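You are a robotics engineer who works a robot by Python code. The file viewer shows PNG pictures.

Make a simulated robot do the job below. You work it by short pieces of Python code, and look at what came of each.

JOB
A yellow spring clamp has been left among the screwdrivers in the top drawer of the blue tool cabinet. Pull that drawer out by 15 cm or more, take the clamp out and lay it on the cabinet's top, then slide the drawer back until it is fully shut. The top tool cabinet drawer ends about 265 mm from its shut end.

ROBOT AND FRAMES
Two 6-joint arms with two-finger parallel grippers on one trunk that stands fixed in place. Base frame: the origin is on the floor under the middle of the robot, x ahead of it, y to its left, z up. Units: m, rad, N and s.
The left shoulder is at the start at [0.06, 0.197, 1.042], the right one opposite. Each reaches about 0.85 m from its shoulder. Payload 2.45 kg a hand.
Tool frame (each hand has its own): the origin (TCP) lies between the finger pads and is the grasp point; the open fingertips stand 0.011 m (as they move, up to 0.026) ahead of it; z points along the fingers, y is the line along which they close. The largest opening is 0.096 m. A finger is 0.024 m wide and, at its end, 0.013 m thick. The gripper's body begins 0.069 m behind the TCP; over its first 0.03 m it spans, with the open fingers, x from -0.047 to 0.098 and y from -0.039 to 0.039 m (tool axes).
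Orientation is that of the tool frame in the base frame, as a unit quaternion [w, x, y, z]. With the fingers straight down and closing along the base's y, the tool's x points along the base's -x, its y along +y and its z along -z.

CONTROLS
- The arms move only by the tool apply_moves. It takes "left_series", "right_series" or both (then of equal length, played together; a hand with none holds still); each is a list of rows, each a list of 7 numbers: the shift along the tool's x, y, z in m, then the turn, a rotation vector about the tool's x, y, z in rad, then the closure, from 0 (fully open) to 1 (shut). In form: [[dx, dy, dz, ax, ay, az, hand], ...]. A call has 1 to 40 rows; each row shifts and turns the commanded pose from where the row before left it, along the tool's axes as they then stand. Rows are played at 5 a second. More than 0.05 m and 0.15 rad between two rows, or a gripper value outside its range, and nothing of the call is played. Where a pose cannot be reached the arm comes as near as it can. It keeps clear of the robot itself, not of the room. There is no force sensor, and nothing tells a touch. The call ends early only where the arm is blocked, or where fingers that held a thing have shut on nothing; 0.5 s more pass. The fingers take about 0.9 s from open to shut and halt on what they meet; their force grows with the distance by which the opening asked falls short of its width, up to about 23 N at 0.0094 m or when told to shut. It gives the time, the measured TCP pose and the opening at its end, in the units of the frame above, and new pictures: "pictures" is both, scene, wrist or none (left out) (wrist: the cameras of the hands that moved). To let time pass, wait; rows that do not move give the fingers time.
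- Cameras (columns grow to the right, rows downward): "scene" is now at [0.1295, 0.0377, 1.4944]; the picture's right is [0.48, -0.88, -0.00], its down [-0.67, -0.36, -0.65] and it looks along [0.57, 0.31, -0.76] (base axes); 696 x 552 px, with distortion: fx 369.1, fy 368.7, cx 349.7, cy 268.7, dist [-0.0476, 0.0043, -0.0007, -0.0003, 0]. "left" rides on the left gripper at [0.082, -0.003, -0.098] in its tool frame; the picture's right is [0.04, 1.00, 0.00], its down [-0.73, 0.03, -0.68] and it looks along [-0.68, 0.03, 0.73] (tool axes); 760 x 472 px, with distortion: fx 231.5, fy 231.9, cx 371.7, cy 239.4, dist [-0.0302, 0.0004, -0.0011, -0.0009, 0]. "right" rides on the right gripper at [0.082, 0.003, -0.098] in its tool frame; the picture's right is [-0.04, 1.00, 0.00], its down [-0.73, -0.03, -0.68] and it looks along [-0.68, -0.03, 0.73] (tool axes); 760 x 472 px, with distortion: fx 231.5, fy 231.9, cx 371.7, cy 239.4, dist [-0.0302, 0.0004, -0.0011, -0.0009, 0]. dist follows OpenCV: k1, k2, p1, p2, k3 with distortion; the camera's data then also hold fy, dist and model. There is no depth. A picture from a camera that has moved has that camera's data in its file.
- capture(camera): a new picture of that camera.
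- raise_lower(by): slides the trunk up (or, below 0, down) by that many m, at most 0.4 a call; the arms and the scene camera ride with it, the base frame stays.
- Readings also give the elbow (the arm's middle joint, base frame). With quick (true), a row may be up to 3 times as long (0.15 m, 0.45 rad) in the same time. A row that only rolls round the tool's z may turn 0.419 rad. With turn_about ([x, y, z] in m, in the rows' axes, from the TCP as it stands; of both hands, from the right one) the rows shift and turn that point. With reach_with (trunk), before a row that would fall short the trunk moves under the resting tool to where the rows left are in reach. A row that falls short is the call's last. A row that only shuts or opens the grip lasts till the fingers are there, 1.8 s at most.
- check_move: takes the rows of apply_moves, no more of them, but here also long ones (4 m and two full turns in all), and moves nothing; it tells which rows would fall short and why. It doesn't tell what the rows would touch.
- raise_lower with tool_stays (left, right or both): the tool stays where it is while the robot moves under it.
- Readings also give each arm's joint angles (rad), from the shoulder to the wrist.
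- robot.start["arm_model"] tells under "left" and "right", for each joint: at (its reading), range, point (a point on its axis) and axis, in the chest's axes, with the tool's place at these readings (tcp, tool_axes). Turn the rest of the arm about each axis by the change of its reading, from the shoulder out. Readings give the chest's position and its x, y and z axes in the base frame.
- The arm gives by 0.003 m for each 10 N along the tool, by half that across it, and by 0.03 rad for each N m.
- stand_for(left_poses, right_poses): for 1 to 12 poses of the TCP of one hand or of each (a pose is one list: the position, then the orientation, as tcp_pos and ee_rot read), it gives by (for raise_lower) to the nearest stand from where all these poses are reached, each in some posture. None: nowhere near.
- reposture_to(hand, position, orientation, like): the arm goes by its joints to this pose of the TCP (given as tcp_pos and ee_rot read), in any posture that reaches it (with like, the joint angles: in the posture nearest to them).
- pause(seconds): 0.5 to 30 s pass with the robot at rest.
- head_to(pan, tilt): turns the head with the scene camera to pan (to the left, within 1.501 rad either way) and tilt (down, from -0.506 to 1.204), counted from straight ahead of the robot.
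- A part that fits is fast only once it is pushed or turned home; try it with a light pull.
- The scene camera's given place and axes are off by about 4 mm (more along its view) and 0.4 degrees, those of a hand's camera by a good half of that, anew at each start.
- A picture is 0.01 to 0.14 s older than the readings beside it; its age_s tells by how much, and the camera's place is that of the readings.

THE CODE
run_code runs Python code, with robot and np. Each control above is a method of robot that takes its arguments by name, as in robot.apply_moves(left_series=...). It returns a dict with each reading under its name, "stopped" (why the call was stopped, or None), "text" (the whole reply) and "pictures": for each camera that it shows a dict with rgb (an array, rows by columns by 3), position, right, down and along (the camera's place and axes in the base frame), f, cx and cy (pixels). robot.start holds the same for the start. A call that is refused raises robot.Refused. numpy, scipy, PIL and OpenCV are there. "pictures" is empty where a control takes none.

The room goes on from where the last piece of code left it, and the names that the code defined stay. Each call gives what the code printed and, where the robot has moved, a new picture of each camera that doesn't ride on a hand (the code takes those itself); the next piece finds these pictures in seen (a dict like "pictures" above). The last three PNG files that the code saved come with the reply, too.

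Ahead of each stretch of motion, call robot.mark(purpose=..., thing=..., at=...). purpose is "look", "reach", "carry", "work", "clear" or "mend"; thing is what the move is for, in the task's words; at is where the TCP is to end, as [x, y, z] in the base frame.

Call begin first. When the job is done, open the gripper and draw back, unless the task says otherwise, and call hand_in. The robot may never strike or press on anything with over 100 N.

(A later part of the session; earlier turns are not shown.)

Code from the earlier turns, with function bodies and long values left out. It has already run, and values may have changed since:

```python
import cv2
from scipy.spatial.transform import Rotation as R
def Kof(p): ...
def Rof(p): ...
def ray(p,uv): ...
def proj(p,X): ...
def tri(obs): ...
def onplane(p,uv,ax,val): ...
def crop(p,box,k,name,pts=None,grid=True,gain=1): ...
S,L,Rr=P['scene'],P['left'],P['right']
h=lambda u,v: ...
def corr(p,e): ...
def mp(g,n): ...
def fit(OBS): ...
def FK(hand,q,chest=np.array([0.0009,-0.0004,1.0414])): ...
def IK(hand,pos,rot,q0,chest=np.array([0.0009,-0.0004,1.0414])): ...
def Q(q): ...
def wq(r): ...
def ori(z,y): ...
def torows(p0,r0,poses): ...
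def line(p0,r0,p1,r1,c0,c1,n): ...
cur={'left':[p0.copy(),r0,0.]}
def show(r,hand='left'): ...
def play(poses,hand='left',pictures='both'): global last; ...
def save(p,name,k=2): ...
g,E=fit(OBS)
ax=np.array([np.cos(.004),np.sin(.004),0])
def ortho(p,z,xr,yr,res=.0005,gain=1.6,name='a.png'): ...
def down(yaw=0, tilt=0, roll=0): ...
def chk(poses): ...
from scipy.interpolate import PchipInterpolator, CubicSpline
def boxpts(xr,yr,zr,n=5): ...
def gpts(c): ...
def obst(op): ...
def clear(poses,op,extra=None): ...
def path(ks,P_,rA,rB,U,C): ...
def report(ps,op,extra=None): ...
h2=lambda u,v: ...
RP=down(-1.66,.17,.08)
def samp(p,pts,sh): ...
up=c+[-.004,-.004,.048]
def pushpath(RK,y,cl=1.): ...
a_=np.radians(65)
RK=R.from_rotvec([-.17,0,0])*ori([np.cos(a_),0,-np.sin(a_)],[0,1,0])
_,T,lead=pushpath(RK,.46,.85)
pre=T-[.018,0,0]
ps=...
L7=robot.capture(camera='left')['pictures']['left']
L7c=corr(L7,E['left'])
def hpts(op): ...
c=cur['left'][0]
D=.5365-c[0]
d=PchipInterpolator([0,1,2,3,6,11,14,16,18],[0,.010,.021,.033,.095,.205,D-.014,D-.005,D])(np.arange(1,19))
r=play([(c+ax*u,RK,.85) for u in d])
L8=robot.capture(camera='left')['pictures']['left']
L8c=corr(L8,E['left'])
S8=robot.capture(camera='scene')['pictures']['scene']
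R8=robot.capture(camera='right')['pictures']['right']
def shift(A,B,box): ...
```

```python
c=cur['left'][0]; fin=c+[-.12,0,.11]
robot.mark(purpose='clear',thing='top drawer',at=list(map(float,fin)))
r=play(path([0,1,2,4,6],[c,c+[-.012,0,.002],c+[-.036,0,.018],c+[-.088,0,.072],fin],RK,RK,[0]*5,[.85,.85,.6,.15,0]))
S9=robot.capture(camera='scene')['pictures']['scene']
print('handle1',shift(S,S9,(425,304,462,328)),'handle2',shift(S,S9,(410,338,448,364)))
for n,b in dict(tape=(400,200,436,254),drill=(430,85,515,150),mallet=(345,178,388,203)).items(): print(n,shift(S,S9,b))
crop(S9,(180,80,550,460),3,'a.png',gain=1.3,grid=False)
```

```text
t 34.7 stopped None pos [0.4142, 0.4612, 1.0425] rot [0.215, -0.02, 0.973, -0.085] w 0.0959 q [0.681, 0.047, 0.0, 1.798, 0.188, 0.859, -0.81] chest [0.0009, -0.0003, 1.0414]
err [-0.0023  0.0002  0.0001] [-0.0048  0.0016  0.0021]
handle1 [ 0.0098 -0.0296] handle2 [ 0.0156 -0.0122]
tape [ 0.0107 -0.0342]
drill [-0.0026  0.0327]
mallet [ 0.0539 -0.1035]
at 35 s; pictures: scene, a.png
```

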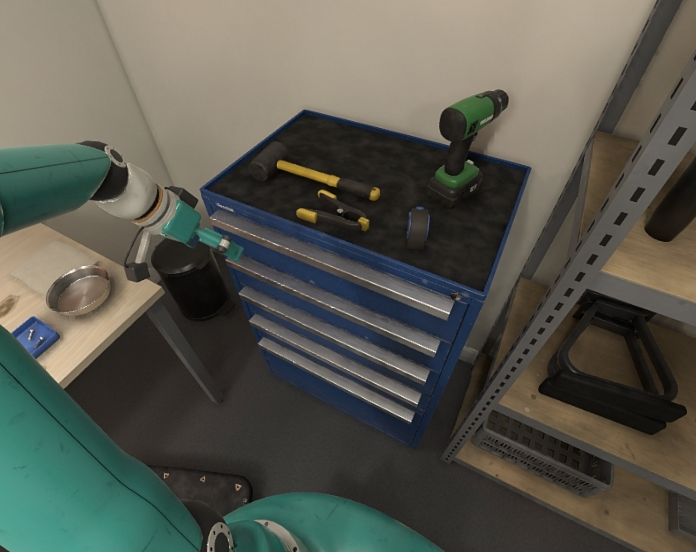

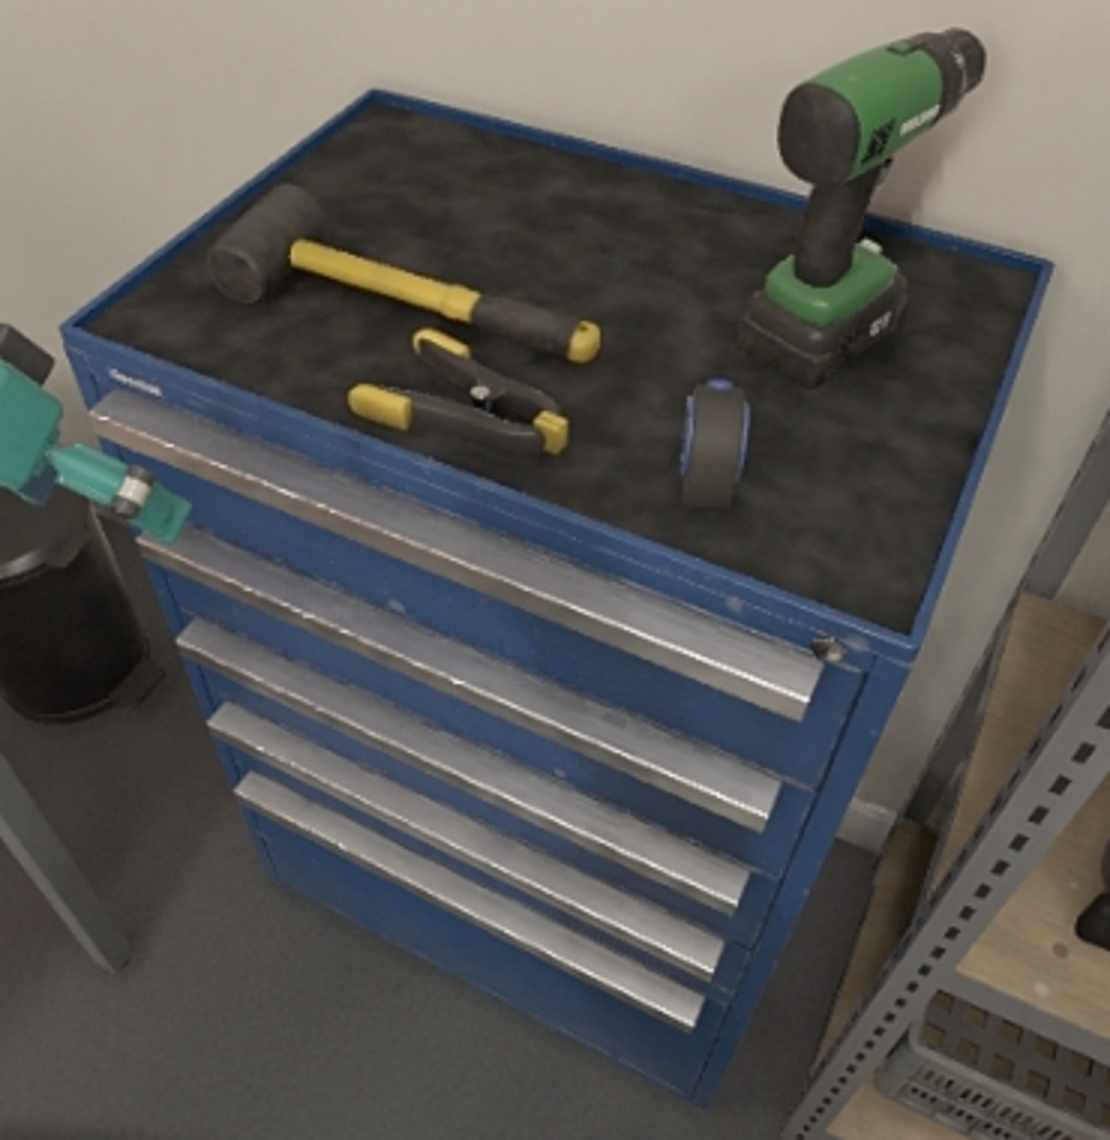

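Request:
hand_in()

```text
Handed in.
```

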